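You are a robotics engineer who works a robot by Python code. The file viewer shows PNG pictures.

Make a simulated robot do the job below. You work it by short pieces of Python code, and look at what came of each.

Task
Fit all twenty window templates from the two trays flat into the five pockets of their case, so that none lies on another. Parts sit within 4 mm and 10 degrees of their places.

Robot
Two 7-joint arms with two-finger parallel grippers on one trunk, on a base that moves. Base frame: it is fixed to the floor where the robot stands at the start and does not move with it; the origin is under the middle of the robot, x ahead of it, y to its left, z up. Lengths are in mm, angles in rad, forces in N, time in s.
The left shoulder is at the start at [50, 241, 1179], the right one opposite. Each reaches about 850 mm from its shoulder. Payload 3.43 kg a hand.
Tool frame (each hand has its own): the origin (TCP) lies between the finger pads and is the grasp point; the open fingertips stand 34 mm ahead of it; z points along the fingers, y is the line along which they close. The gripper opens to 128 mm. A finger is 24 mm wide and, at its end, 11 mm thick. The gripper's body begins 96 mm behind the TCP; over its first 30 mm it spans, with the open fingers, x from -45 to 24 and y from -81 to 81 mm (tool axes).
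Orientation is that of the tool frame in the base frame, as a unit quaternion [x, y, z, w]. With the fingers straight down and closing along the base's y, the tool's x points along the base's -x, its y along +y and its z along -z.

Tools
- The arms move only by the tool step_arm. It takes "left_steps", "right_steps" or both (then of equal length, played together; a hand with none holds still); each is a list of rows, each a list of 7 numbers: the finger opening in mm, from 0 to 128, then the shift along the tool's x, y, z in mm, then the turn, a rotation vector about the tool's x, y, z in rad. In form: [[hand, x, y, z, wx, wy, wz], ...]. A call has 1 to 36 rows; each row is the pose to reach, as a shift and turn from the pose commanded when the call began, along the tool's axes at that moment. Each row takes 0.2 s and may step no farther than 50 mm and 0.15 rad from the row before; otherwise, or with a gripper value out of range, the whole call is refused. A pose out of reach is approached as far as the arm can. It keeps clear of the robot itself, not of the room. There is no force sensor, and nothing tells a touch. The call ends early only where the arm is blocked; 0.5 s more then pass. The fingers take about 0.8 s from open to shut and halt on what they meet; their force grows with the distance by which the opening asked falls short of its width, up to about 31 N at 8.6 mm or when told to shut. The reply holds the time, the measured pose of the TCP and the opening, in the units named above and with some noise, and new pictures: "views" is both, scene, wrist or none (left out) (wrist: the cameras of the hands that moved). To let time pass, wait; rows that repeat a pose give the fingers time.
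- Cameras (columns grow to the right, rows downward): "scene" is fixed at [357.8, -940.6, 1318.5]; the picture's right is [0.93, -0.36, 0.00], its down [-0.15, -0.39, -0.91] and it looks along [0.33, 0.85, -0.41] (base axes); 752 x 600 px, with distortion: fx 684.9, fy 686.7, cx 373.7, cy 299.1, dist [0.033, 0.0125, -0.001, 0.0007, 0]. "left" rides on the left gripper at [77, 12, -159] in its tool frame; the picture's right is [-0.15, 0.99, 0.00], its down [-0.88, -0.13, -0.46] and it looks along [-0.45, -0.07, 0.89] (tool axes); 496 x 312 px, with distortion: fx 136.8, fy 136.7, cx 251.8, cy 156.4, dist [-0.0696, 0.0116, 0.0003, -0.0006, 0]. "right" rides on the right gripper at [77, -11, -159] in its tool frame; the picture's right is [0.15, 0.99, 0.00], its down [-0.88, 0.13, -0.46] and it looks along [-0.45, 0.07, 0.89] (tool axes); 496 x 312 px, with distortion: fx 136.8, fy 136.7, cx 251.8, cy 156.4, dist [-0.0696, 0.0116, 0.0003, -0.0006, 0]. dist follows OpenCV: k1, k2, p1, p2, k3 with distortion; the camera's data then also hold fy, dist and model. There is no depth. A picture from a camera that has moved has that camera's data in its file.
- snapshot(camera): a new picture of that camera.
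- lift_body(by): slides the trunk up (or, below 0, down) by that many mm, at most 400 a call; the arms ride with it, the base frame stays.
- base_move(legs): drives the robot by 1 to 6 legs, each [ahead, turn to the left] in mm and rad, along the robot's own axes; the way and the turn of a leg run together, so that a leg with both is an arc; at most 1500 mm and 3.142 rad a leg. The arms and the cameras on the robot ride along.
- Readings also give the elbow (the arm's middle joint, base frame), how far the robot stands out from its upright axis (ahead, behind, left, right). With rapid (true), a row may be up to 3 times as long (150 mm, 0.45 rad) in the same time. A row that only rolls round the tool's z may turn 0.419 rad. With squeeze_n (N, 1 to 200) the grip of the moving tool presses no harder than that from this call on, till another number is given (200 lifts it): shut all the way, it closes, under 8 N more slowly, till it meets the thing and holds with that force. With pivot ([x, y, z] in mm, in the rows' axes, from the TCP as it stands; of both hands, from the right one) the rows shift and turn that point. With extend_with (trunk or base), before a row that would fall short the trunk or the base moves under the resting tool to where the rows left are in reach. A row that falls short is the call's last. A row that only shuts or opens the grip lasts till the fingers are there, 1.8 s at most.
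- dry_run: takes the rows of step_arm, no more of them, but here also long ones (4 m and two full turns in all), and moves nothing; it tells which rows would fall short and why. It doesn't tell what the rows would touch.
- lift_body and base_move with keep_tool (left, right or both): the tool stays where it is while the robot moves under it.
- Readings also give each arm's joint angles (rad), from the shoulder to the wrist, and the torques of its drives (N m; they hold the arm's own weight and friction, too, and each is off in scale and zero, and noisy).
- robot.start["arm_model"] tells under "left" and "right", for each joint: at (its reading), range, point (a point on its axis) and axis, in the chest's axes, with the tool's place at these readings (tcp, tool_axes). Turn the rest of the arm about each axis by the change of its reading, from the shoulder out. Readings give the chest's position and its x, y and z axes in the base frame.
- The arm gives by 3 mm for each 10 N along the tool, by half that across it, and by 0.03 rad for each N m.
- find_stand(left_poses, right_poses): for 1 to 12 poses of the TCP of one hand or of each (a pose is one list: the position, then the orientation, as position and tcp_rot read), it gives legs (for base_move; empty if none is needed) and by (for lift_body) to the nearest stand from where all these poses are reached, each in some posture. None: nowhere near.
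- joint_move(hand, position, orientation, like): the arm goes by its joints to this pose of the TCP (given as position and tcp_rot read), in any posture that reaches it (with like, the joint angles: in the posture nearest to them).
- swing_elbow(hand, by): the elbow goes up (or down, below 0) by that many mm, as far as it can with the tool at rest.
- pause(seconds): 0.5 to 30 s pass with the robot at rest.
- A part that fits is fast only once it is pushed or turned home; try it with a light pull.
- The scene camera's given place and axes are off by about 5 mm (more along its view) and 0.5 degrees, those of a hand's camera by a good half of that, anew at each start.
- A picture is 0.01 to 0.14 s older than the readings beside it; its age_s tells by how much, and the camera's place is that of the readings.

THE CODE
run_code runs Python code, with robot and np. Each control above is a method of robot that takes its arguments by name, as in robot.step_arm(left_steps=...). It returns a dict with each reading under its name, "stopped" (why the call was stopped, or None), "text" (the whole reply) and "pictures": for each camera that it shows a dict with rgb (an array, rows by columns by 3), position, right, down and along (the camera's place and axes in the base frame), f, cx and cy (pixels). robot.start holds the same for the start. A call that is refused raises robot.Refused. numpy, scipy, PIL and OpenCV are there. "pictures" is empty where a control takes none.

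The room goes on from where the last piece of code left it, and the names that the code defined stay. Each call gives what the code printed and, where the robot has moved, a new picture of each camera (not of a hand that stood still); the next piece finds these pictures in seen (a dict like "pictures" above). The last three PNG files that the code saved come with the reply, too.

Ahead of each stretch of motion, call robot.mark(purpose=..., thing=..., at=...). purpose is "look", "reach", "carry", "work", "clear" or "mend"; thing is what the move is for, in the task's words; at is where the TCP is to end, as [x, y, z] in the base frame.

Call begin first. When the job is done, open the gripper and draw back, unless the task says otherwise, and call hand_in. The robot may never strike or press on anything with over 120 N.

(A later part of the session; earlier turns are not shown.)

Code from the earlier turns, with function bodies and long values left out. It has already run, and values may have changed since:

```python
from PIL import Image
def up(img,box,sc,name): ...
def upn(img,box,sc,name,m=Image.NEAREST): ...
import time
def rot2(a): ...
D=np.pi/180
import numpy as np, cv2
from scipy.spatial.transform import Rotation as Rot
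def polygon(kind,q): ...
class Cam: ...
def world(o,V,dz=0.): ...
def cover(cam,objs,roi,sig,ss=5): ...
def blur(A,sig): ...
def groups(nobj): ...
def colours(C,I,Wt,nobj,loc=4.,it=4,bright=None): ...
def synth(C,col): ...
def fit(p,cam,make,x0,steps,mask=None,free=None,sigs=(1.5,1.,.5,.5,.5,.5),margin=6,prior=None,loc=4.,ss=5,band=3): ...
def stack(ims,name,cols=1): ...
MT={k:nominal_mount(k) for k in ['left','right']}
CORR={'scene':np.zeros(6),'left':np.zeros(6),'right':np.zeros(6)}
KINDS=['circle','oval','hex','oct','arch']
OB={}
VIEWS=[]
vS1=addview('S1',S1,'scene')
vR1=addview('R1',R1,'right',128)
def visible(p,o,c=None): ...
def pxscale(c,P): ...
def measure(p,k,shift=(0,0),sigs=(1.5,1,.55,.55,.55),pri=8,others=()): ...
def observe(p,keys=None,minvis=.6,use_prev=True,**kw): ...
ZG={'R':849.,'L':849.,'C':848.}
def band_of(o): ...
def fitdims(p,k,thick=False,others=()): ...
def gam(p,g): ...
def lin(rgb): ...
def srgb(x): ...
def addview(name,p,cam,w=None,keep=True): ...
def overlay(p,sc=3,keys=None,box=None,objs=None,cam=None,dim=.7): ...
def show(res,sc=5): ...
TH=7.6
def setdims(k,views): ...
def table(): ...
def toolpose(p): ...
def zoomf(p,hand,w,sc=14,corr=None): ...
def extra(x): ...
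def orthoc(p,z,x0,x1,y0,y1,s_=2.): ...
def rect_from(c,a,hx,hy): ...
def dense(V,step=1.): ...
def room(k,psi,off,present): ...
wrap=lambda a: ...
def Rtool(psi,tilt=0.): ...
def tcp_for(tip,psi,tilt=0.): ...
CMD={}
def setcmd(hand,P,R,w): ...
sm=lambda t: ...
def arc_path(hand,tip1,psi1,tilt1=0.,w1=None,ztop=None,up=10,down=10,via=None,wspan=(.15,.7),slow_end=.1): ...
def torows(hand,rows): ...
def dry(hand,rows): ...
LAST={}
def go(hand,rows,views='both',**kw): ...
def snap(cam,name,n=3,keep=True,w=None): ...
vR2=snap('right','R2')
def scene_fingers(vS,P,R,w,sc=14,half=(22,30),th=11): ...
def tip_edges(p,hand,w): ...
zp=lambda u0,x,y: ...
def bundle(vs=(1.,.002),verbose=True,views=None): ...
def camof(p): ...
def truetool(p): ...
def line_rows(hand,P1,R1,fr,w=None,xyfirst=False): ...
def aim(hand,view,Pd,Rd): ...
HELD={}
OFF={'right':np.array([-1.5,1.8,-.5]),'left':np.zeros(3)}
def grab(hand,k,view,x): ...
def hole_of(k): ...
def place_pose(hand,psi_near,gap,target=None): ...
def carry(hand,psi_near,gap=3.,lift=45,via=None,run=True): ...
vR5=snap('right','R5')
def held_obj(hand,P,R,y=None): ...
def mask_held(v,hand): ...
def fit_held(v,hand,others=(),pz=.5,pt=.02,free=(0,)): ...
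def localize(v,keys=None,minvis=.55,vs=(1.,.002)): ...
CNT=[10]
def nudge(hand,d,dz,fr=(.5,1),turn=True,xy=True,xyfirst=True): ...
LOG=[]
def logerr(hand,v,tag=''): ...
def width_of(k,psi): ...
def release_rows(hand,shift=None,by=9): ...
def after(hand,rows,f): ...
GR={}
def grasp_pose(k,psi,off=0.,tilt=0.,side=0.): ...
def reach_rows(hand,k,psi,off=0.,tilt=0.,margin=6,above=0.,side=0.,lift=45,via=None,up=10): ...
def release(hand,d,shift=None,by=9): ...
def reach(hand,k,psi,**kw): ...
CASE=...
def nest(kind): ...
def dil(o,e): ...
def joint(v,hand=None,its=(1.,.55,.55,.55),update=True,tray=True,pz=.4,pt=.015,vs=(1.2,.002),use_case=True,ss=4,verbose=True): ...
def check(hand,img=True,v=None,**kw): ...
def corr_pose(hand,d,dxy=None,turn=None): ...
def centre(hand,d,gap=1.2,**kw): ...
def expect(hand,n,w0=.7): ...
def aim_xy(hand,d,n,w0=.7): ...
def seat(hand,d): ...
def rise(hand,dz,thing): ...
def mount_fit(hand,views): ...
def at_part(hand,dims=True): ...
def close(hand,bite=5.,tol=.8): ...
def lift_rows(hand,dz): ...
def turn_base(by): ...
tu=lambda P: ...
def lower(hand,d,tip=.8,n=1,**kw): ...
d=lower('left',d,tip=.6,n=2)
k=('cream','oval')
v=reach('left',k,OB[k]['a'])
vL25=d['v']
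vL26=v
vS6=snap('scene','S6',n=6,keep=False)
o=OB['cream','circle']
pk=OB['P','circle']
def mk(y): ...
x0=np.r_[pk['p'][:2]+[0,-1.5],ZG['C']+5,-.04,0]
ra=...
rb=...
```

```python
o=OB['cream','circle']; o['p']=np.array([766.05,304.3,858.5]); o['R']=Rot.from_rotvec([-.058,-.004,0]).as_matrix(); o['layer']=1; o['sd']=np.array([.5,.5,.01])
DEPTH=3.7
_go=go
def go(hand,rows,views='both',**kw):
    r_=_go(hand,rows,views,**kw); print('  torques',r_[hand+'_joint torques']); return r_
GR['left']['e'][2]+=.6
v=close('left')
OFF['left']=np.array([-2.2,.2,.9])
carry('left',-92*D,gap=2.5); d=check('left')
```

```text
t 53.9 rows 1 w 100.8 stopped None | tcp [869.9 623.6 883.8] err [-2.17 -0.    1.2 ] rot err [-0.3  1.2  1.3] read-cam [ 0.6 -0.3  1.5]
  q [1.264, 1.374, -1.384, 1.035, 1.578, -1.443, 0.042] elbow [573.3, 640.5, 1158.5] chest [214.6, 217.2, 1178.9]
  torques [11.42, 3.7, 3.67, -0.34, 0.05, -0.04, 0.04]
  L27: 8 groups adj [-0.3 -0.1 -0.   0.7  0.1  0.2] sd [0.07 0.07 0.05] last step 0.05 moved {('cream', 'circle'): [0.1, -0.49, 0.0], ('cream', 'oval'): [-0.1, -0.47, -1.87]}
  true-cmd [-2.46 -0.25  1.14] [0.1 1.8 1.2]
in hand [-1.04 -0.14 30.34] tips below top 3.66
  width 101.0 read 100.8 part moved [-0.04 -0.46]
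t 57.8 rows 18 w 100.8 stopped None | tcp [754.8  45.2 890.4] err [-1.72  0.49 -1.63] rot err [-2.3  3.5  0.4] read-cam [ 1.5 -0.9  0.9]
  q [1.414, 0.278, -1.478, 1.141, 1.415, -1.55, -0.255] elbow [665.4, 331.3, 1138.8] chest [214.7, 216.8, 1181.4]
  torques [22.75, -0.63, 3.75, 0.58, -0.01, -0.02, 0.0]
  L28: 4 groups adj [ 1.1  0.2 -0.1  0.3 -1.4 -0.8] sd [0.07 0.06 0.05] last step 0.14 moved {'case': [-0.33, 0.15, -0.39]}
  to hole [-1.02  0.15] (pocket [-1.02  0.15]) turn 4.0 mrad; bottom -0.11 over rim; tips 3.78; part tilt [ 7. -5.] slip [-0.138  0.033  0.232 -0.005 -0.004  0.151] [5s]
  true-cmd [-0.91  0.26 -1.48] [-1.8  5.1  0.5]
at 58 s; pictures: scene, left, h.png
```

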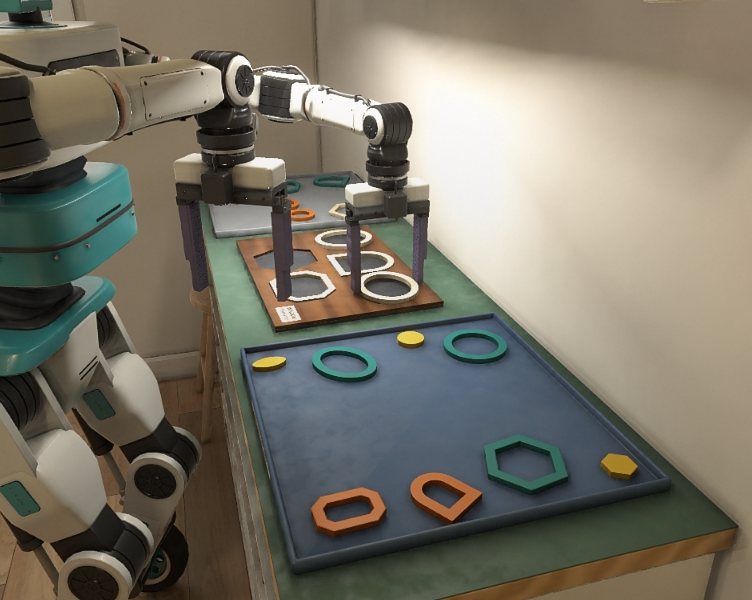

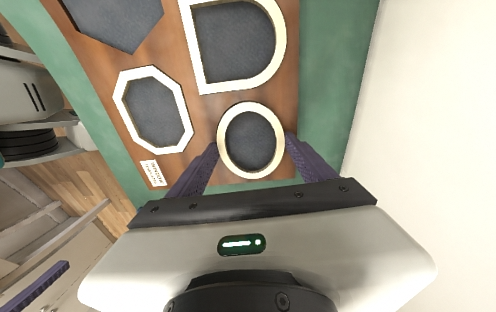

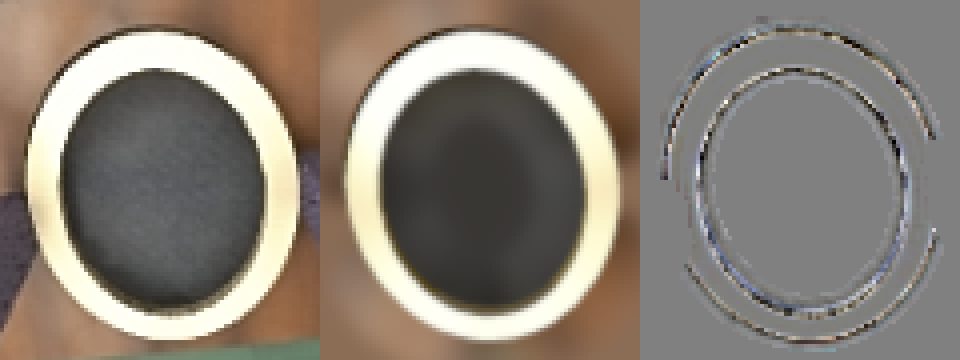

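```python
ERR={'left':[],'right':[]}
def logerr(hand,v,tag=''):
    P,R=truetool(v); c=CMD[hand]; e=P-c['P']; er=(Rot.from_matrix(R)*c['R'].inv()).as_rotvec()*1e3
    LOG.append((hand,v['name'],tag,e,er,np.array(LAST['r'][hand+'_joint angles'])))
    if ERR[hand] and np.allclose(ERR[hand][-1][0],c['P']): ERR[hand].pop()
    ERR[hand].append((c['P'].copy(),e,er)); print('  true-cmd',e.round(2),er.round(1)); return e
def skew(p): return np.array([[0,-p[2],p[1]],[p[2],0,-p[0]],[-p[1],p[0],0]])
def predict(hand,P,last=0.):
    """expected (true - commanded) at P: a rigid offset of the command frame, a local part, and noise"""
    E=ERR[hand]
    if not E: return np.zeros(3)
    P0=E[0][0]; A=lambda p:np.c_[np.eye(3),-skew(np.array(p)-P0)*1e-3]; S0_=np.diag([2.]*3+[4.]*3)**2; n=len(E)
    Hm=np.vstack([A(e[0]) for e in E]+[np.c_[np.zeros((3,3)),np.eye(3)]]*n); y=np.concatenate([e[1] for e in E]+[e[2] for e in E]); Ps=np.array([e[0] for e in E])
    kl=lambda a,b:.55**2*np.exp(-((a[:,None]-b[None])**2).sum(-1)/(2*120**2))
    K=Hm@S0_@Hm.T; K[:3*n,:3*n]+=np.kron(kl(Ps,Ps)+.5**2*np.eye(n),np.eye(3)); K[3*n:,3*n:]+=16*np.eye(3*n)
    ks=A(P)@S0_@Hm.T; ks[:,:3*n]+=np.kron(kl(np.array([P]),Ps),np.eye(3))
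    m=ks@np.linalg.solve(K,y); return m+last*(E[-1][1]-m)
for nm,P in [('L23',[717.3,233.1,933.6]),('L24',[767.1,305.2,891.5]),('L25',[768,305,886.9]),('L27',[872,623.6,882.6]),('L28',CMD['left']['P'])]:
    l_=[x for x in LOG if x[1]==nm][-1]; ERR['left'].append((np.array(P,float),l_[3],l_[4]))
print([predict('left',e[0]).round(2) for e in ERR['left']])
def lower(hand,d,tip=.9,aim=None,**kw):
    e=ERR[hand][-1][1]; m=predict(hand,CMD[hand]['P'],last=.3); kw.setdefault('dxy',(d['d'] if aim is None else aim)+(e-m)[:2])
    P,R=corr_pose(hand,d,**kw); dz=tip-d['tip']+(e-m)[2]; z1=-max(0,d['gap']-1.5); rows=[]
    if np.linalg.norm(P-CMD[hand]['P'])>.45: rows+=line_rows(hand,P+[0,0,z1],R,[1])
    rows+=line_rows(hand,P+[0,0,(dz+z1)/2],R,[1])+line_rows(hand,P+[0,0,dz],R,[1]); print('  shift',(P-CMD[hand]['P']).round(2),round(dz,2))
    go(hand,rows,views='wrist'); return check(hand)
d=lower('left',d,tip=.7)
```

```text
[array([-1.95,  0.26,  0.33]), array([-2.15,  0.38,  0.79]), array([-2.15,  0.39,  0.79]), array([-2.42,  0.02,  1.1 ]), array([-1.17,  0.24, -0.97])]
  shift [-0.84  0.17  0.  ] -3.44
t 58.8 rows 3 w 100.8 stopped None | tcp [753.9  46.4 888. ] err [-1.8   1.51 -0.64] rot err [-1.8  3.5  0.2] read-cam [ 0.8 -0.8  1.3]
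  q [1.408, 0.279, -1.48, 1.145, 1.414, -1.546, -0.251] elbow [662.7, 329.5, 1133.8] chest [214.8, 216.8, 1181.3]
  torques [22.52, -0.18, 4.02, 0.89, -0.01, 0.01, 0.05]
  L29: 4 groups adj [ 0.8  0.6  0.1 -1.  -0.3 -0.8] sd [0.08 0.06 0.05] last step 0.07 moved {}
  to hole [ 0.02 -0.25] (pocket [ 0.02 -0.25]) turn 2.4 mrad; bottom -2.45 over rim; tips 1.46; part tilt [ 9. -4.] slip [-0.14   0.068  0.22  -0.004 -0.005  0.12 ] [5s]
  true-cmd [-1.15  0.64 -0.39] [-2.7  4.3  0.7]
at 59 s; pictures: scene, h.png
```

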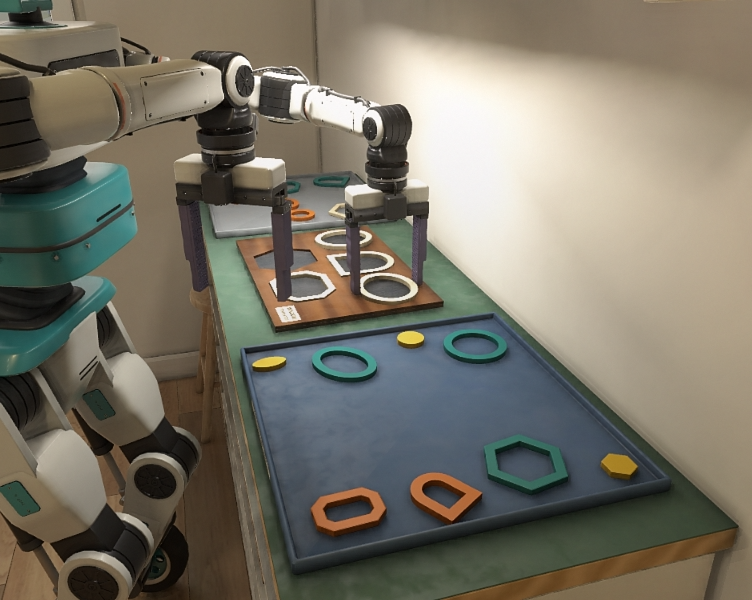

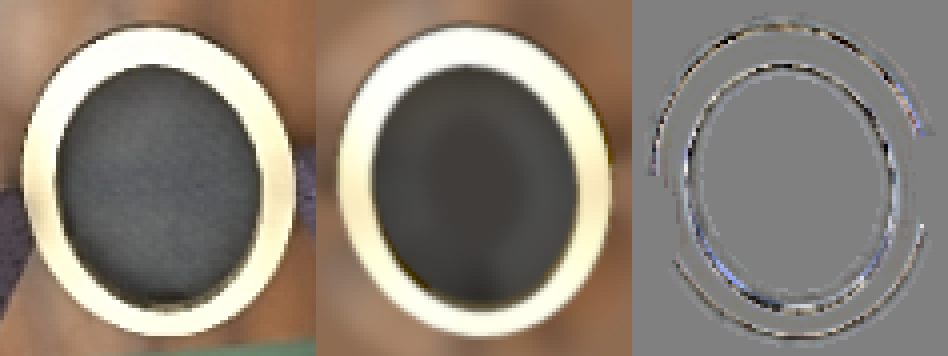

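```python
release('left',d,by=8)
tip=np.array([766.,304.3,ZG['C']+5.]); tip-=predict('left',tip+[0,0,34])
rows=arc_path('left',tip,0.,w1=125,ztop=ZG['C']+35,up=10,down=12,slow_end=.06); print(dry('left',rows))
robot.mark(purpose='mend',thing='cream circle window template',at=[float(v) for v in rows[-1][1]])
go('left',rows); CNT[0]+=1; v=snap('left','L%d'%CNT[0],keep=False); J=joint(v); logerr('left',v)
P,R=truetool(v); o=OB['cream','circle']; print('tips',(P+R@[0,-62.5,34]).round(2),(P+R@[0,62.5,34]).round(2),'ring',o['p'].round(2),'pocket',OB['P','circle']['p'].round(2))
pk=OB['P','circle']; mk=lambda y:[dict(o,p=np.array(y[:3]),R=Rot.from_rotvec([y[3],y[4],0]).as_matrix(),layer=1),pk]
rb=fit(v,camof(v),mk,np.r_[o['p'],-.058,0],[.4,.4,.5,.01,.01],mask=v['mask'],prior=[2,2,2,.05,.05],free=[0],sigs=(1,.55,.55,.55,.55,.55)); print(rb['x'].round(3),rb['sd'].round(3))
stack([show(rb,4)],'a.png')
```

```text
t 59.6 rows 1 w 108.7 stopped None
  q [1.41, 0.276, -1.482, 1.141, 1.412, -1.55, -0.251] elbow [667.7, 334.0, 1137.7] chest [214.7, 216.7, 1181.4]
  torques [22.66, -0.02, 4.0, 0.77, 0.04, -0.1, 0.04]
every row is in reach
t 63.3 rows 17 w 124.8 stopped None | tcp [765.6 305.9 890.5] err [-2.59  1.99 -0.25] rot err [-1.2  1.8  5.1] read-cam [ 0.3 -2.6  1.3]
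  q [1.337, 1.082, -1.436, 1.782, 1.45, -1.522, 1.173] elbow [631.0, 572.4, 1147.0] chest [213.1, 217.3, 1179.7]
  torques [15.27, 1.38, 4.34, 0.31, 0.0, 0.01, 0.0]
  L30: 9 groups adj [-1.5  0.1 -0.5 -0.8  0.6  0.1] sd [0.07 0.07 0.05] last step 0.2 moved {('P', 'circle'): [0.36, -0.0, 0.0], ('cream', 'circle'): [-0.06, 0.34, 0.0], ('cream', 'oval'): [0.34, -0.2, -2.04], ('P', 'hex'): [-0.31, -0.29, -1.35], ('teal', 'circle'): [-0.33, 0.34, 0.0]}
  true-cmd [-2.76  0.64  0.32] [-0.7  0.9  5.3]
tips [765.69 242.02 857.08] [765.03 367.02 856.99] ring [766.09 304.16 858.5 ] pocket [766.42 305.1  852.52]
[766.031 305.558 858.644  -0.057   0.002] [0.019 0.02  0.053 0.001 0.001]
at 63 s; pictures: scene, left, a.png
```

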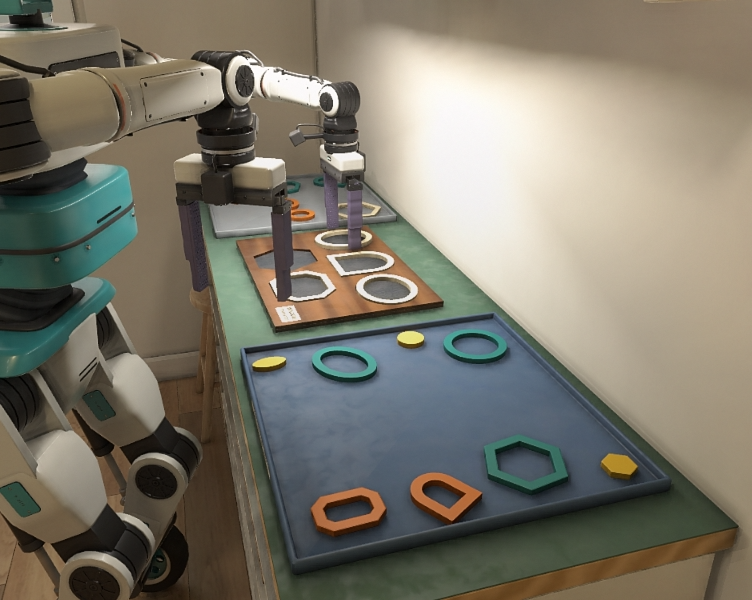

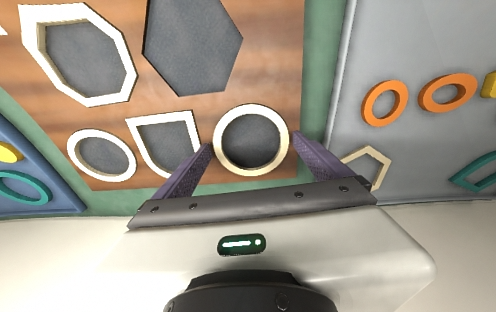

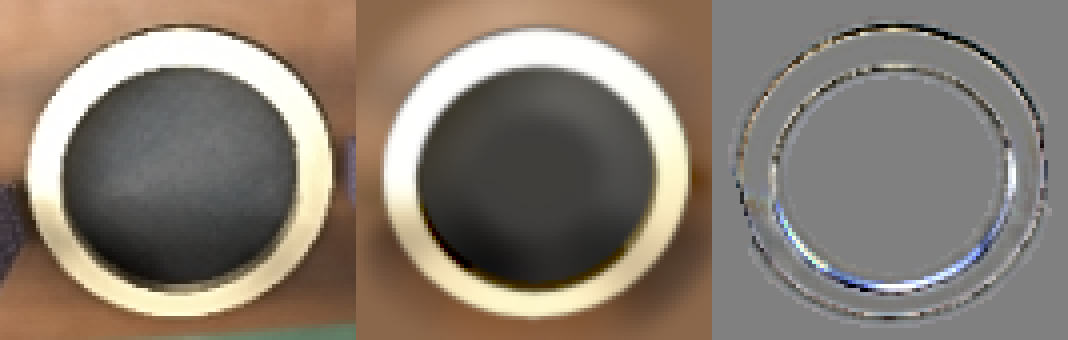

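```python
vL30=v
v6=snap('left','x',n=8,keep=False); v6['adj']=v['adj']
ring=dict(o,p=rb['x'][:3],R=Rot.from_rotvec([rb['x'][3],rb['x'][4],0]).as_matrix())
box=(200,92,304,188)
a=cv2.resize(v6['srgb'][box[1]:box[3],box[0]:box[2]].astype(np.uint8),None,fx=7,fy=7,interpolation=cv2.INTER_CUBIC)
Image.fromarray(np.hstack([a,overlay(v6,7,box=box,objs=[pk],dim=1)])).save('a.png')
Image.fromarray(np.hstack([overlay(vS1,10,box=(308,225,380,258),objs=[pk]),overlay(vS6,10,box=(308,225,380,258),objs=[pk,ring])])).save('b.png')
for p in (vS1,vR1,vR5):
    r_=fitdims(p,('P','circle')); print(p['name'],r_['x'].round(2),r_['sd'].round(2))
print({j[1]:(rot2(-CASE['a'])@(OB[j]['p']-CASE['p'])[:2]).round(2).tolist() for j in OB if j[0]=='P'})
```

```text
S1 [766.26 305.41   0.07   4.9    0.    58.74] [0.06 0.1  0.01 0.01 2.   0.05]
R1 [765.97 304.97   0.02   4.9    0.    58.97] [0.09 0.13 0.01 0.01 2.   0.08]
R5 [766.   305.37  -0.04   4.89   0.    58.92] [0.05 0.04 0.   0.01 2.   0.04]
{'hex': [-65.84, 69.14], 'oct': [-65.87, -70.27], 'circle': [67.5, 131.42], 'arch': [67.34, -0.57], 'oval': [67.47, -130.03]}
at 63 s; pictures: a.png, b.png
```

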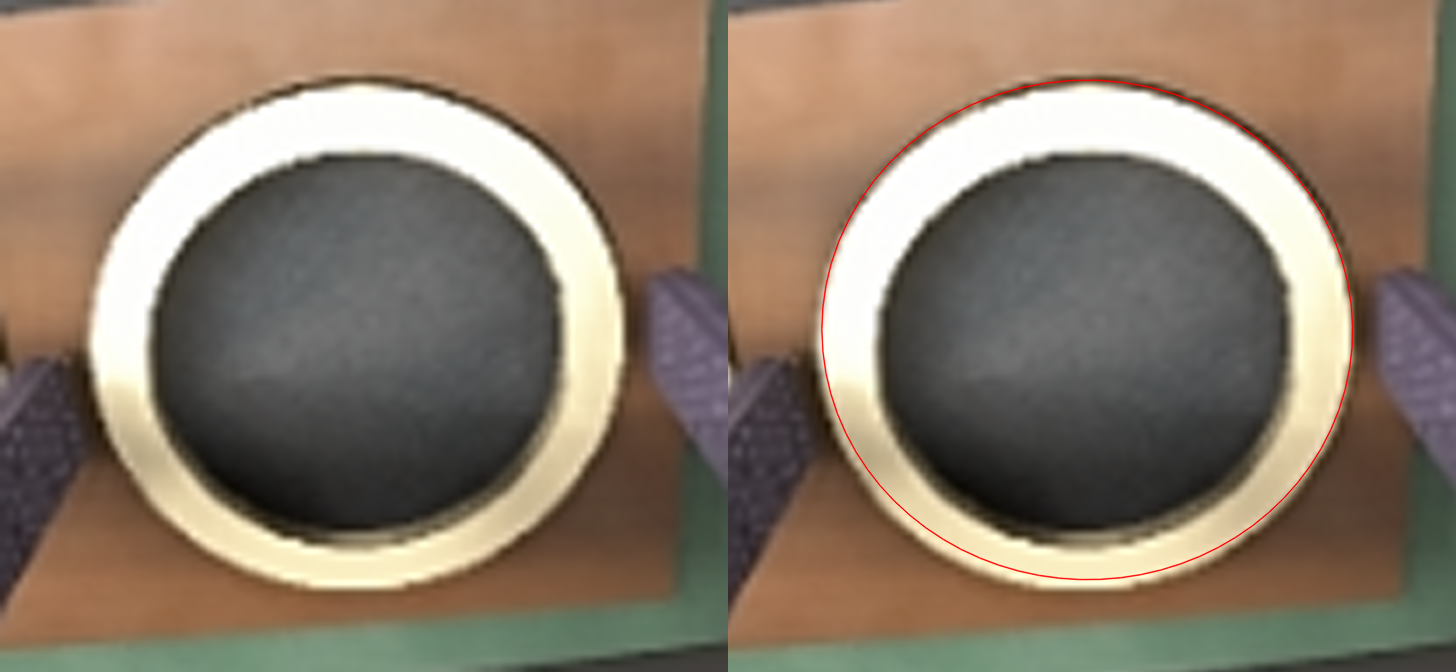

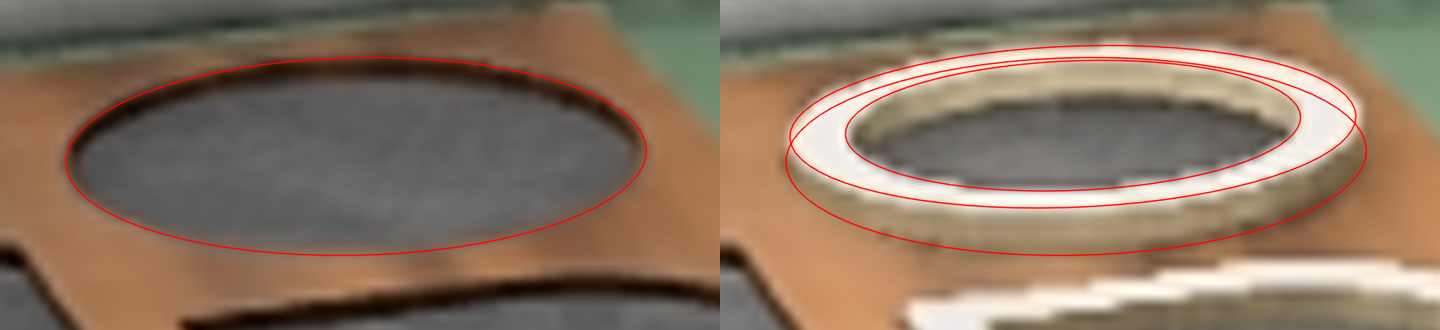

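```python
def each(v):
    c=camof(v)
    for j,ob in list(OB.items())+[('case',CASE)]:
        if ob.get('held') or (j!='case' and visible(v,ob)<.45) or (j[0]=='P' and OB['cream',j[1]]['grp']=='C'): continue
        oth=[OB[i] for i in nest(j[1]) if i!=j] if j!='case' and ob['grp']=='C' else []
        rad=np.mean(ob['out'][:2])
        mk=lambda y:[dil(dict(ob,p=ob['p']+[y[0],y[1],0],a=ob['a']+y[2]),y[3])]+oth
        r_=fit(v,c,mk,np.zeros(4),[.4,.4,.4/rad,.3],mask=v['mask'],prior=[3,3,.001 if ob['kind']=='circle' else .05,.5],free=[0],sigs=(1,.55,.55,.55,.55),ss=4)
        if r_: print('  ',j,round(visible(v,ob),2),(r_['x']*[1,1,1e3,1]).round(2),r_['sd'][:2].round(2))
each(vL30)
Image.fromarray(overlay(v6,4,box=(0,0,380,215),objs=[CASE]+[ob for ob in OB.values()],dim=1)).save('a.png')
print('scene'); each(vS6)
```

```text
('yellow', 'circle') 0.46 [-0.48  0.25  0.01  0.13] [0.11 0.1 ]
   ('teal', 'circle') 0.68 [-0.    0.14 -0.24  0.13] [0.04 0.05]
   ('cream', 'arch') 0.5 [0.05 0.45 2.63 0.23] [0.02 0.02]
   ('cream', 'oct') 1.0 [ 0.31  0.86 -1.41  0.19] [0.01 0.01]
   ('cream', 'circle') 0.93 [-0.09  1.32  0.05  0.03] [0.01 0.01]
   ('orange', 'circle') 1.0 [ 0.05  0.21  0.21 -0.31] [0.02 0.02]
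   ('orange', 'oval') 1.0 [ 0.15  0.04 -4.86  0.09] [0.02 0.02]
   ('cream', 'oval') 1.0 [0.05 0.13 4.89 0.18] [0.02 0.02]
   ('P', 'hex') 0.75 [ 0.5   1.33 -0.8  -0.16] [0.01 0.01]
   case 0 [-0.05  0.18 -0.99  0.19] [0.04 0.02]
scene
   ('yellow', 'oval') 1.0 [ -0.01   0.02 -14.14  -0.21] [0.05 0.04]
   ('teal', 'oval') 1.0 [-0.02  0.23  2.99  0.06] [0.02 0.03]
   ('yellow', 'circle') 1.0 [-0.02  0.16  0.03  0.01] [0.05 0.06]
   ('teal', 'circle') 1.0 [ 0.47 -0.2   0.5   0.08] [0.02 0.03]
   ('cream', 'arch') 1.0 [ 0.02  0.49 -0.82  0.16] [0.04 0.04]
   ('cream', 'oct') 1.0 [0.06 0.48 0.22 0.11] [0.04 0.05]
   ('orange', 'oct') 1.0 [-0.05 -0.08 -0.41 -0.03] [0.01 0.01]
   ('orange', 'arch') 1.0 [ 0.04  0.06 -1.6  -0.03] [0.01 0.01]
   ('teal', 'hex') 1.0 [-0.09 -0.01 -1.46  0.08] [0.02 0.02]
   ('yellow', 'hex') 1.0 [ 0.02  0.1  -1.48 -0.02] [0.02 0.02]
   ('cream', 'circle') 1.0 [ 0.01  0.84 -0.46 -0.09] [0.05 0.05]
   ('orange', 'hex') 1.0 [ 2.09 -1.31 21.49  1.87] [0.48 0.3 ]
   ('yellow', 'oct') 1.0 [   1.32   -1.4  -134.63   -1.72] [0.52 0.67]
   ('orange', 'circle') 1.0 [-0.21  0.13 -0.13  0.07] [0.18 0.19]
   ('orange', 'oval') 1.0 [ -0.24   0.29 -21.2    0.17] [0.21 0.35]
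   ('yellow', 'arch') 1.0 [ 0.31  1.93 50.37 -0.45] [1.09 2.14]
   ('teal', 'oct') 1.0 [ -0.41  -1.3  -25.34  -0.16] [0.28 0.39]
   ('cream', 'hex') 1.0 [ -0.3   -0.14 -19.79   0.  ] [0.07 0.08]
   ('cream', 'oval') 1.0 [-1.12 -1.73 -8.64 -2.36] [0.13 0.12]
   ('teal', 'arch') 0.69 [ -0.15  -0.31 -45.25  -0.31] [0.32 0.35]
   ('P', 'hex') 1.0 [ 0.51  0.73 -7.6  -0.28] [0.08 0.1 ]
   case 1.0 [ 0.45  0.12  0.92 -0.1 ] [0.03 0.05]
at 63 s; pictures: a.png
```

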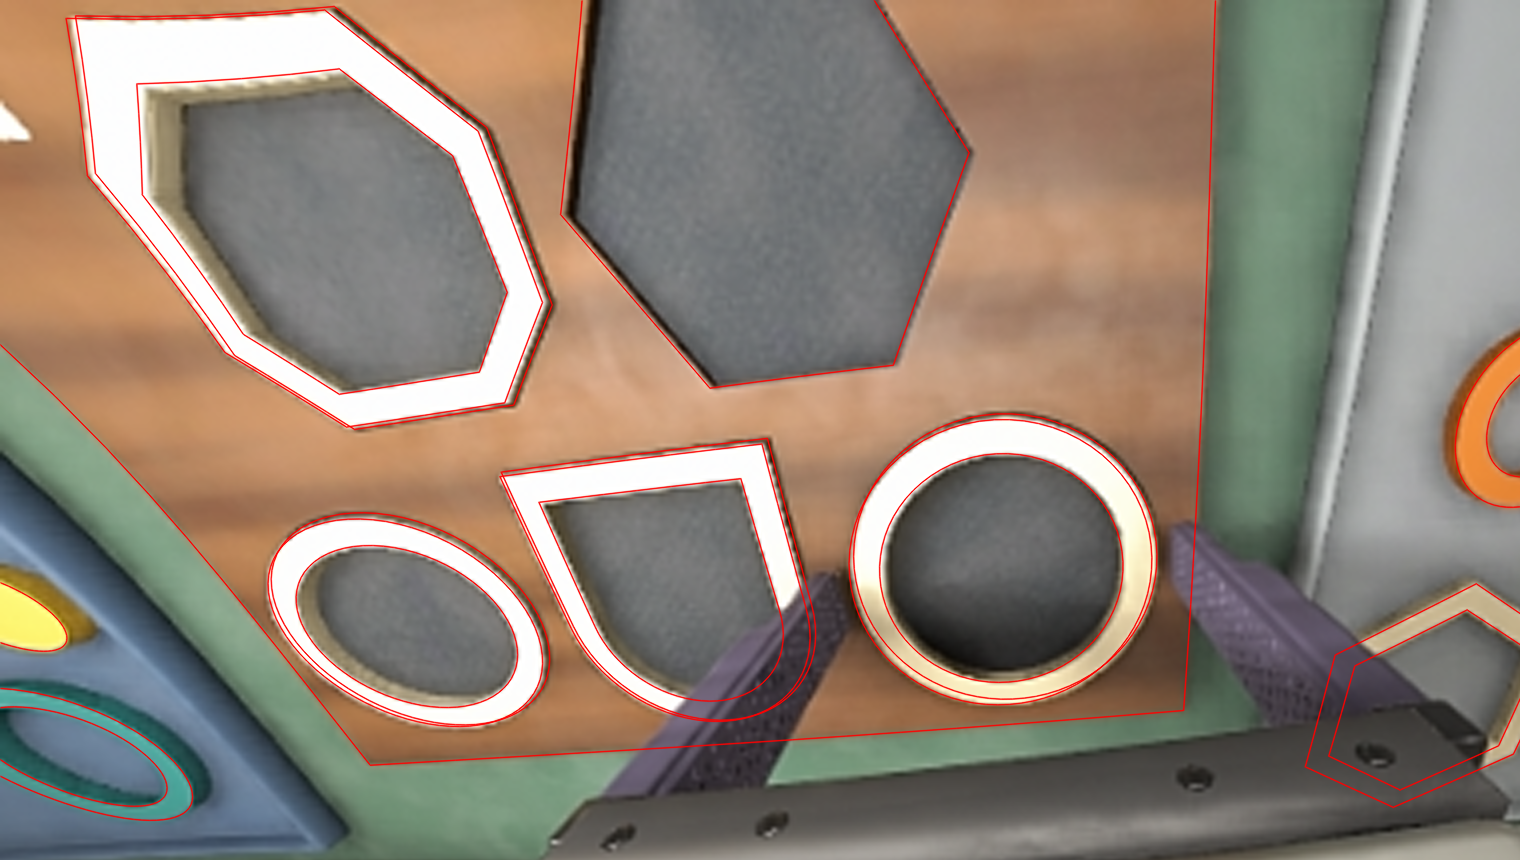

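```python
import inspect,copy
def joint(v,hand=None,coarse=2,maxit=14,update=True,tray=True,pz=.3,pt=.015,vs=(1.2,.002),use_case=True,ss=4,verbose=True,trace=False,its=None,loose=None):
    cam0=v['cam']; v.setdefault('adj',np.zeros(6)); hk=HELD[hand]['k'] if hand in HELD else None
    fm=v.get('fmask',v['mask']); img=v['rgb']; Hh,Ww=img.shape[:2]; mt=Cam(MT[cam0],CORR[cam0]) if cam0!='scene' else None
    G=[nest(kd) for kd in KINDS]+([[j] for j,o in OB.items() if o['grp']!='C' and not o.get('held')] if tray else [])
    G=[g for g in G if visible(v,OB[g[0]])>(.25 if g[0][0]=='P' else .6) or (hk and g[0]==('P',hk[1]) and np.linalg.norm(truetool(v)[0][:2]-OB[g[0]]['p'][:2])<40)]
    if use_case and np.linalg.norm(camof(v).C[:2]-CASE['p'][:2])<300: G.append(['case'])
    get=lambda j:CASE if j=='case' else OB[j]
    idx={}; n=12
    for g in G:
        for j in g: idx[j]=n; n+=4
    x=np.zeros(n); x[:6]=v['adj']; pr=np.zeros(n); pr[:6]=[vs[0]]*3+[vs[1]]*3
    pr[6:12]=[2,2,pz,.1 if hk and hk[1]!='circle' else 1e-4,pt,.25]; stp=np.zeros(n); stp[:6]=[.4,.4,.6,.002,.002,.004]
    rh=np.mean(OB[hk]['out'][:2]) if hk else 50; stp[6:12]=[.4,.4,1,.4/rh,1/rh,.3]
    for j,i in idx.items():
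        o=get(j); pr[i:i+4]=[*o['sd'],.25]; rad=np.mean(o['out'][:2]); stp[i:i+4]=[.4,.4,.4/rad,.3]
        if loose and j in loose: pr[i:i+3]=[1.5,1.5,1.5/rad]
        if o['kind']=='circle': pr[i+2]=1e-4
    def build(g,x):
        c=Cam(v,CORR[cam0]+x[:6]); objs=[]
        for j in g:
            o=get(j); i=idx[j]; objs.append(dil(dict(o,p=o['p']+[x[i],x[i+1],0],a=o['a']+x[i+2]),x[i+3]))
        if len(g)>1 and objs[-1].get('inn') is not None:
            o=objs[-1]; objs.append(dict(o,out=o['inn'],inn=None,p=o['p']-[0,0,TH],t=.01,layer=-1,proud=0))
        if hk and g[0]==('P',hk[1]):
            Rt_=c.R.T@mt.R; objs.append(dil(held_obj(hand,c.C-Rt_@mt.C,Rt_,x[6:11]),x[11]))
        return c,objs
    cache={}; out={}; small=0
    for it in range(coarse+maxit):
        sig=1. if it<coarse else .55; stage=0 if it<coarse else (1 if it<coarse+3 else 2)
        Hs=np.diag(1/pr**2); gs=-x/pr**2; ex=np.sqrt(max(sig**2-.55**2,0))
        for gi,g in enumerate(G):
            c,objs=build(g,x); tgt=bool(hk) and g[0]==('P',hk[1]); key=(gi,stage)
            if key not in cache:
                X=np.vstack([world(o,polygon(o['kind'],o['out']),dz) for o in objs for dz in (0,-o['t'])]); uv=c.proj(X)
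                a=np.maximum(np.floor(uv.min(0))-5,0).astype(int); b=np.minimum(np.ceil(uv.max(0))+5,[Ww,Hh]).astype(int)
                if g==['case'] and cam0!='scene': b[1]=min(b[1],215)
                cache[key]=dict(roi=(a[0],a[1],b[0]-a[0],b[1]-a[1]))
            ca=cache[key]; roi=ca['roi']
            if min(roi[2:])<8: continue
            sl=(slice(roi[1],roi[1]+roi[3]),slice(roi[0],roi[0]+roi[2])); I=blur(img[sl],ex); C=cover(c,objs,roi,sig,ss)
            if 'W0' not in ca:
                A=C@groups(len(objs)); E=np.zeros(I.shape[:2],np.uint8); k3=np.ones((3,3),np.uint8)
                for i in range(len(objs)):
                    for m in (A[...,1+2*i],A[...,1+2*i]+A[...,2+2*i]): E|=cv2.morphologyEx((m>.5).astype(np.uint8),cv2.MORPH_GRADIENT,k3)
                nb=int(3+2*ex); W0=cv2.dilate(E,cv2.getStructuringElement(cv2.MORPH_ELLIPSE,(2*nb-1,2*nb-1))).astype(np.float32)
                m=(fm if tgt else v['mask'])[sl].astype(np.uint8); W0*=1-(cv2.dilate(m,k3) if ex>0 else m)
                if cam0!='scene':
                    yy,xx=np.mgrid[sl]; W0*=np.hypot(xx-v['cx'],yy-v['cy'])<225
                ca['W0']=W0
            W0=ca['W0']; Wt=W0
            if W0.sum()<30: continue
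            for rep in range(2):
                col=colours(C,I,Wt,len(objs),4. if ex==0 else 8.); r=I-synth(C,col); e=np.linalg.norm(r,axis=-1)
                Wt=(W0/(1+(e/max(3.5*np.median(e[W0>0]),40 if stage<2 else 25))**2)).astype(np.float32)
            ps=list(range(6))+(list(range(6,12)) if tgt else [])+[idx[j]+q_ for j in g for q_ in range(4)]; sel=W0>0
            if 'J' not in ca:
                J=[]
                for q_ in ps:
                    dx=np.zeros(n); dx[q_]=stp[q_]
                    J.append((synth(cover(*build(g,x+dx),roi,sig,ss)-cover(*build(g,x-dx),roi,sig,ss),col)/(2*stp[q_]))[sel].ravel() if pr[q_]>2e-4 else np.zeros(3*sel.sum()))
                J=np.array(J,float).T; X=C[sel].astype(float); w1=Wt[sel][:,None]; J3=J.reshape(len(X),-1)
                ca['J']=J; ca['Jp']=(J3-.8*X@np.linalg.solve((X*w1).T@X+3*np.eye(X.shape[1]),(X*w1).T@J3)).reshape(J.shape)
            J=ca['J']; w=np.repeat(Wt[sel],3); rr=r[sel].ravel(); var=(w*rr*rr).sum()/w.sum()*(40 if g==['case'] else 20)
            Hg=(J*w[:,None]).T@ca['Jp']/var; Hs[np.ix_(ps,ps)]+=(Hg+Hg.T)/2; gs[ps]+=(J*w[:,None]).T@rr/var
            out[g[0]]=dict(I=I,M=I-r,W=Wt)
        dx=np.linalg.solve(Hs,gs); x=x+dx; mx=np.abs(dx/stp*.4).max()
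        if trace: print(it,(x[:6]*[1,1,1,1e3,1e3,1e3]).round(2),round(mx,3))
        if stage==2 and mx<.04: break
    cov=np.linalg.inv(Hs); sd=np.sqrt(np.diag(cov)); v['adj']=x[:6].copy(); mv={}
    for j,i in idx.items():
        o=get(j)
        if np.abs(x[i:i+2]).max()>.3 or abs(x[i+2])>.008: mv[j]=(x[i:i+3]*[1,1,1e3]).round(2).tolist()
        if update and j!='case' and j[0]!='P':
            o['p']=o['p']+[x[i],x[i+1],0]; o['a']+=x[i+2]; o['sd']=np.maximum(sd[i:i+3],[.3,.3,.3/np.mean(o['out'][:2])])
    if verbose: print(f"  {v['name']}: {len(G)} groups adj",(x[:6]*[1,1,1,1e3,1e3,1e3]).round(1),'sd',sd[:3].round(2),'its',it+1,'last',round(mx,2),'moved',mv)
    return dict(x=x,y=x[6:12],out=out,idx=idx,sd=sd)
# restore the pockets and tray parts from the calibrated views
keepC={j:(OB[j]['p'].copy(),OB[j]['a']) for j in OB if OB[j]['grp']=='C' and j[0]!='P'}
for p in VIEWS: p['obs']={j:x_ for j,x_ in p['obs'].items() if j not in keepC}
bundle(verbose=2)
CASE.update(p=np.array([693.55,176.6,ZG['C']]),a=-.0465,sd=np.array([.25,.25,.001]))
for j,ob in OB.items():
    ob['sd']=np.array([.15,.15,.002]) if j[0]=='P' else np.array([.5,.5,.5/np.mean(ob['out'][:2])])
    if j[0]=='P': print(j,ob['p'].round(2),round(ob['a'],4),(rot2(-CASE['a'])@(ob['p']-CASE['p'])[:2]).round(2))
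OB['cream','circle']['p']=np.array([766.03,305.3,858.6])
t0=time.time(); vL30['adj']=np.zeros(6); J=joint(vL30,trace=True,loose=[('cream','circle')]); print(time.time()-t0); each(vL30)
```

```text
scene [-4.36 -3.57 -8.66] [-3.4 -3.1  5.8] sd [1.17 0.65 1.39] [0.4 1.  0.7]
left [ 0.71  1.55 -1.18] [ 1.4  3.7 -1.7] sd [0.33 0.5  0.61] [1.5 1.4 1.5]
right [ 1.64 -2.02 -6.01] [-2.6 -3.   0.7] sd [0.26 0.39 0.41] [1.3 1.  1.3]
{'R': 853.63, 'L': 853.46, 'C': 852.58} [0.49 0.52 0.49] delta 0.94 0.16 cost 35.5 n 164
fingers [ 0.2 -1.  -0.1 -0.2 -0.3  0.8 -1.  -0.5 -1.   1.4 -0.2  0.   0.1  0.1 -0.6 -1.   0.4 -0.6 -0.7 -0.1  0.4  0.7 -1.2  0.3 -0.4 -0.3]
R5 9 med px 0.05 [ 0.1 -1.2 -0.3  0.8  1.6 -0.3] []
L2 6 med px 0.03 [ 0.   0.3 -0.5 -1.3 -0.1  0.8] []
('P', 'hex') [630.67 249.77 852.58] 1.5234 [-66.21  70.16]
('P', 'oct') [624.23 109.95 852.58] 1.5264 [-66.14 -69.8 ]
('P', 'circle') [766.02 305.42 852.58] 0.0 [ 66.4  132.05]
('P', 'arch') [759.92 173.58 852.58] -0.052 [66.43  0.07]
('P', 'oval') [754.03  43.49 852.58] 1.5428 [  66.6  -130.16]
0 [-0.77  0.18 -0.61 -0.98  0.82  0.17] 0.883
1 [-1.16  0.23 -0.93 -1.21  1.68  0.14] 0.491
2 [-1.48  0.19 -0.93 -1.38  1.75  0.14] 1.153
3 [-1.71  0.19 -0.94 -1.4   1.88  0.23] 0.236
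4 [-1.9   0.16 -0.95 -1.48  2.02  0.35] 0.191
5 [-2.    0.22 -0.96 -1.44  2.05  0.19] 0.738
6 [-2.05  0.29 -0.96 -1.16  2.06  0.03] 0.176
7 [-2.08  0.37 -0.97 -0.89  2.04 -0.06] 0.125
8 [-2.09  0.44 -0.97 -0.61  2.01 -0.1 ] 0.105
9 [-2.11  0.5  -0.97 -0.34  2.   -0.15] 0.104
10 [-2.12  0.56 -0.97 -0.13  2.   -0.2 ] 0.101
11 [-2.12  0.61 -0.97  0.09  2.01 -0.23] 0.099
12 [-2.12  0.65 -0.97  0.29  2.02 -0.21] 0.116
13 [-2.13  0.69 -0.97  0.45  2.02 -0.21] 0.114
14 [-2.14  0.72 -0.98  0.58  2.03 -0.21] 0.105
15 [-2.15  0.76 -0.98  0.72  2.03 -0.21] 0.113
  L30: 9 groups adj [-2.2  0.8 -1.   0.7  2.  -0.2] sd [0.06 0.05 0.04] its 16 last 0.11 moved {('P', 'circle'): [0.64, -0.07, 0.0], ('cream', 'oval'): [0.24, -0.55, 9.17], ('teal', 'circle'): [-0.28, 0.39, 0.0], ('orange', 'circle'): [0.01, 0.33, 0.0], ('orange', 'oval'): [0.18, 0.74, -0.95], 'case': [-0.5, 0.1, -0.47]}
12.044717073440552
   ('yellow', 'circle') 0.46 [ 0.01 -0.15  0.01 -0.08] [0.11 0.11]
   ('teal', 'circle') 0.68 [0.23 0.11 0.22 0.11] [0.04 0.05]
   ('cream', 'arch') 0.5 [ 0.05  0.02 -0.05  0.24] [0.02 0.02]
   ('cream', 'oct') 1.0 [ 0.07 -0.01 -1.54  0.23] [0.01 0.01]
   ('cream', 'circle') 1.0 [ 0.11 -0.01  0.71  0.09] [0.01 0.01]
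   ('orange', 'circle') 1.0 [-0.02 -0.02  0.01 -0.3 ] [0.02 0.02]
   ('orange', 'oval') 1.0 [ 0.02 -0.05 -2.06  0.14] [0.02 0.02]
   ('cream', 'oval') 1.0 [ 0.01 -0.03 -2.54  0.19] [0.02 0.02]
   ('P', 'hex') 0.75 [-0.12 -0.08  1.61  0.05] [0.01 0.01]
   case 0 [-0.8   0.1   0.01  0.5 ] [0.04 0.02]
at 63 s; pictures: none, as the robot has not moved
```

```python
def jointfit(v,hand=None,**kw):
    hk=HELD[hand]['k'] if hand in HELD else None
    lo=list(kw.pop('loose',[]))+[('P',kd) for kd in KINDS if OB['cream',kd]['grp']=='C' or (hk and hk[1]==kd and np.linalg.norm(truetool(v)[0][:2]-OB['P',kd]['p'][:2])<40)]
    return joint(v,hand,loose=lo,**kw)
vL30['adj']=np.zeros(6); J=jointfit(vL30,trace=True,loose=[('cream','circle')]); o=OB['cream','circle']; pk=OB['P','circle']; print(o['p'],pk['p'])
# the earlier picture, with the ring in the hand
sv=copy.deepcopy(OB['cream','circle']); sv2=copy.deepcopy(OB['cream','oval']); OB['cream','circle'].update(grp='L',held=True,R=None); OB['cream','oval'].update(grp='L',held=True)
HELD['left']=dict(k=('cream','circle'),p=np.array([-.33,.11,28.64]),R=Rtool(0).as_matrix().T@np.eye(3))
vL25['adj']=np.zeros(6); J=jointfit(vL25,'left',update=False,trace=True); P,R=truetool(vL25); ob=held_obj('left',P,R,J['y']); print(ob['p'],J['y'].round(3),'tips',(P+R@[0,0,34])[2]-ZG['C'])
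del HELD['left']; OB['cream','circle']=sv; OB['cream','oval']=sv2
```

```text
0 [-0.87  0.17 -0.57 -1.8   0.63  0.18] 2.361
1 [-1.31  0.21 -0.76 -2.33  1.18  0.45] 0.748
2 [-1.58  0.24 -0.84 -1.99  1.51  0.34] 1.023
3 [-1.81  0.27 -0.91 -1.74  1.88  0.33] 0.44
4 [-2.02  0.28 -0.96 -1.63  2.2   0.32] 0.377
5 [-2.09  0.33 -0.95 -1.25  2.27  0.2 ] 0.835
6 [-2.17  0.37 -0.95 -1.03  2.38  0.16] 0.717
7 [-2.21  0.38 -0.94 -0.88  2.46  0.13] 0.639
8 [-2.24  0.39 -0.93 -0.78  2.52  0.12] 0.592
9 [-2.28  0.39 -0.92 -0.77  2.56  0.19] 0.661
10 [-2.31  0.39 -0.92 -0.7   2.58  0.24] 0.547
11 [-2.34  0.39 -0.92 -0.73  2.57  0.35] 0.529
12 [-2.37  0.38 -0.92 -0.72  2.58  0.42] 0.502
13 [-2.39  0.38 -0.92 -0.74  2.61  0.45] 0.478
14 [-2.42  0.38 -0.92 -0.72  2.62  0.51] 0.484
15 [-2.45  0.37 -0.92 -0.76  2.63  0.56] 0.432
  L30: 9 groups adj [-2.4  0.4 -0.9 -0.8  2.6  0.6] sd [0.05 0.05 0.03] its 16 last 0.43 moved {('P', 'circle'): [7.34, 0.69, 0.0], ('P', 'oval'): [-0.32, -1.19, 6.22], ('cream', 'oval'): [-0.23, 0.34, 4.63], ('P', 'oct'): [-1.14, -2.7, -0.92], ('cream', 'oct'): [-0.0, 0.41, -1.3], ('P', 'arch'): [-0.83, -3.31, 5.54], ('teal', 'circle'): [-0.39, 0.57, 0.0], 'case': [-0.34, 0.19, -0.87]}
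[765.86630305 305.11533786 858.6       ] [766.01699627 305.42177081 852.57633089]
0 [ 0.2  -0.13  0.63  0.52  0.43  0.5 ] 0.698
1 [-0.05 -0.03  0.68  1.22  1.6   0.51] 0.253
2 [ 0.05 -0.07  0.72  1.02  2.07  0.25] 0.595
3 [-0.02 -0.03  0.62  0.68  2.48  0.25] 0.359
4 [-0.07  0.02  0.38  0.69  2.99  0.18] 0.159
5 [0.03 0.1  0.24 0.92 2.85 0.83] 0.159
6 [-0.1   0.18  0.23  1.17  2.97  1.38] 0.174
7 [0.01 0.26 0.11 1.27 2.89 1.78] 0.109
8 [0.09 0.31 0.01 1.31 2.82 2.1 ] 0.077
9 [-0.09  0.36 -0.01  1.43  2.96  2.69] 0.193
10 [-0.2   0.43 -0.05  0.96  3.39  3.43] 0.113
11 [-0.3   0.48 -0.14  1.42  3.85  3.83] 0.102
12 [-0.37  0.59 -0.25  1.69  4.16  4.02] 0.102
13 [-0.51  0.63 -0.38  1.75  4.95  3.64] 0.157
14 [-0.65  0.66 -0.55  1.56  5.45  3.98] 0.136
15 [-0.8   0.62 -0.48  1.24  5.67  3.74] 0.156
  L25: 3 groups adj [-0.8  0.6 -0.5  1.2  5.7  3.7] sd [0.09 0.08 0.13] its 16 last 0.16 moved {('P', 'circle'): [0.36, -0.41, 0.0], 'case': [-0.44, 0.25, -1.29]}
[766.19834319 304.85122142 860.67894845] [ 0.207 -0.002 -0.116  0.    -0.012 -0.015] tips 2.6261218083993754
at 63 s; pictures: none, as the robot has not moved
```

```python
def relrms(v,j,pre,sig,g):
    w=dict(v); w['rgb']=(255*(np.clip(blur(v['srgb'],pre),0,255)/255)**g).astype(np.float32); ob=OB[j]; rad=np.mean(ob['out'][:2])
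    mk=lambda y:[dil(dict(ob,p=ob['p']+[y[0],y[1],0],a=ob['a']+y[2]),y[3])]
    r_=fit(w,camof(v),mk,np.zeros(4),[.4,.4,.4/rad,.3],mask=v['mask'],prior=[3,3,.05,.5],sigs=(sig,)*4,ss=5)
    m=r_['W']>0; return np.sqrt(((r_['I']-r_['M'])[m]**2).mean())/r_['I'][m].std(0).mean(),r_['x']
vL30['adj']=np.array([-2.1,.4,-.95,-.001,.002,0])
for v_,j in [(vL30,('P','hex')),(vL30,('orange','circle')),(vL26,('teal','oct')),(vR5,('P','hex')),(vR2,('teal','oval'))]:
    print(v_['name'],j)
    for g in (1.,2.2):
        for pre in (0,.7):
            rs=[relrms(v_,j,pre,np.hypot(sg,pre) if pre else sg,g) for sg in (.01,.3,.4,.55)]
            print('   g',g,'pre',pre,[round(float(a),3) for a,_ in rs],min(rs,key=lambda t:t[0])[1].round(2))
```

```text
L30 ('P', 'hex')
   g 1.0 pre 0 [0.165, 0.164, 0.156, 0.181] [-0.04  0.12  0.   -0.09]
   g 1.0 pre 0.7 [0.102, 0.102, 0.105, 0.114] [ 0.    0.08  0.   -0.19]
   g 2.2 pre 0 [0.147, 0.147, 0.144, 0.169] [-0.05  0.09  0.   -0.02]
   g 2.2 pre 0.7 [0.096, 0.101, 0.104, 0.113] [ 0.06  0.   -0.    0.03]
L30 ('orange', 'circle')
   g 1.0 pre 0 [0.207, 0.206, 0.193, 0.179] [ 0.07  0.2  -0.01 -0.14]
   g 1.0 pre 0.7 [0.128, 0.123, 0.121, 0.118] [ 0.02  0.13 -0.01 -0.12]
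   g 2.2 pre 0 [0.204, 0.2, 0.184, 0.164] [ 0.03  0.06 -0.   -0.26]
   g 2.2 pre 0.7 [0.135, 0.13, 0.126, 0.126] [-0.02  0.01  0.01 -0.34]
L26 ('teal', 'oct')
   g 1.0 pre 0 [0.275, 0.275, 0.267, 0.276] [ 0.34 -0.76  0.   -0.5 ]
   g 1.0 pre 0.7 [0.228, 0.238, 0.247, 0.266] [ 0.41 -0.89 -0.   -0.61]
   g 2.2 pre 0 [0.252, 0.254, 0.24, 0.252] [ 0.35 -0.95 -0.   -0.6 ]
   g 2.2 pre 0.7 [0.226, 0.236, 0.249, 0.272] [ 0.3  -1.09 -0.   -0.62]
R5 ('P', 'hex')
   g 1.0 pre 0 [0.167, 0.167, 0.171, 0.209] [-0.01  0.13  0.   -0.12]
   g 1.0 pre 0.7 [0.108, 0.114, 0.12, 0.133] [-0.03  0.09  0.   -0.15]
   g 2.2 pre 0 [0.14, 0.141, 0.143, 0.18] [0.07 0.1  0.   0.  ]
   g 2.2 pre 0.7 [0.099, 0.107, 0.112, 0.126] [0.14 0.06 0.   0.06]
R2 ('teal', 'oval')
   g 1.0 pre 0 [0.19, 0.189, 0.185, 0.199] [ 0.09 -0.06 -0.    0.16]
   g 1.0 pre 0.7 [0.135, 0.131, 0.132, 0.134] [ 0.03 -0.14 -0.    0.21]
   g 2.2 pre 0 [0.188, 0.187, 0.186, 0.208] [ 0.08 -0.02 -0.    0.06]
   g 2.2 pre 0.7 [0.143, 0.142, 0.143, 0.147] [ 0.01 -0.05 -0.01  0.01]
at 63 s; pictures: none, as the robot has not moved
```

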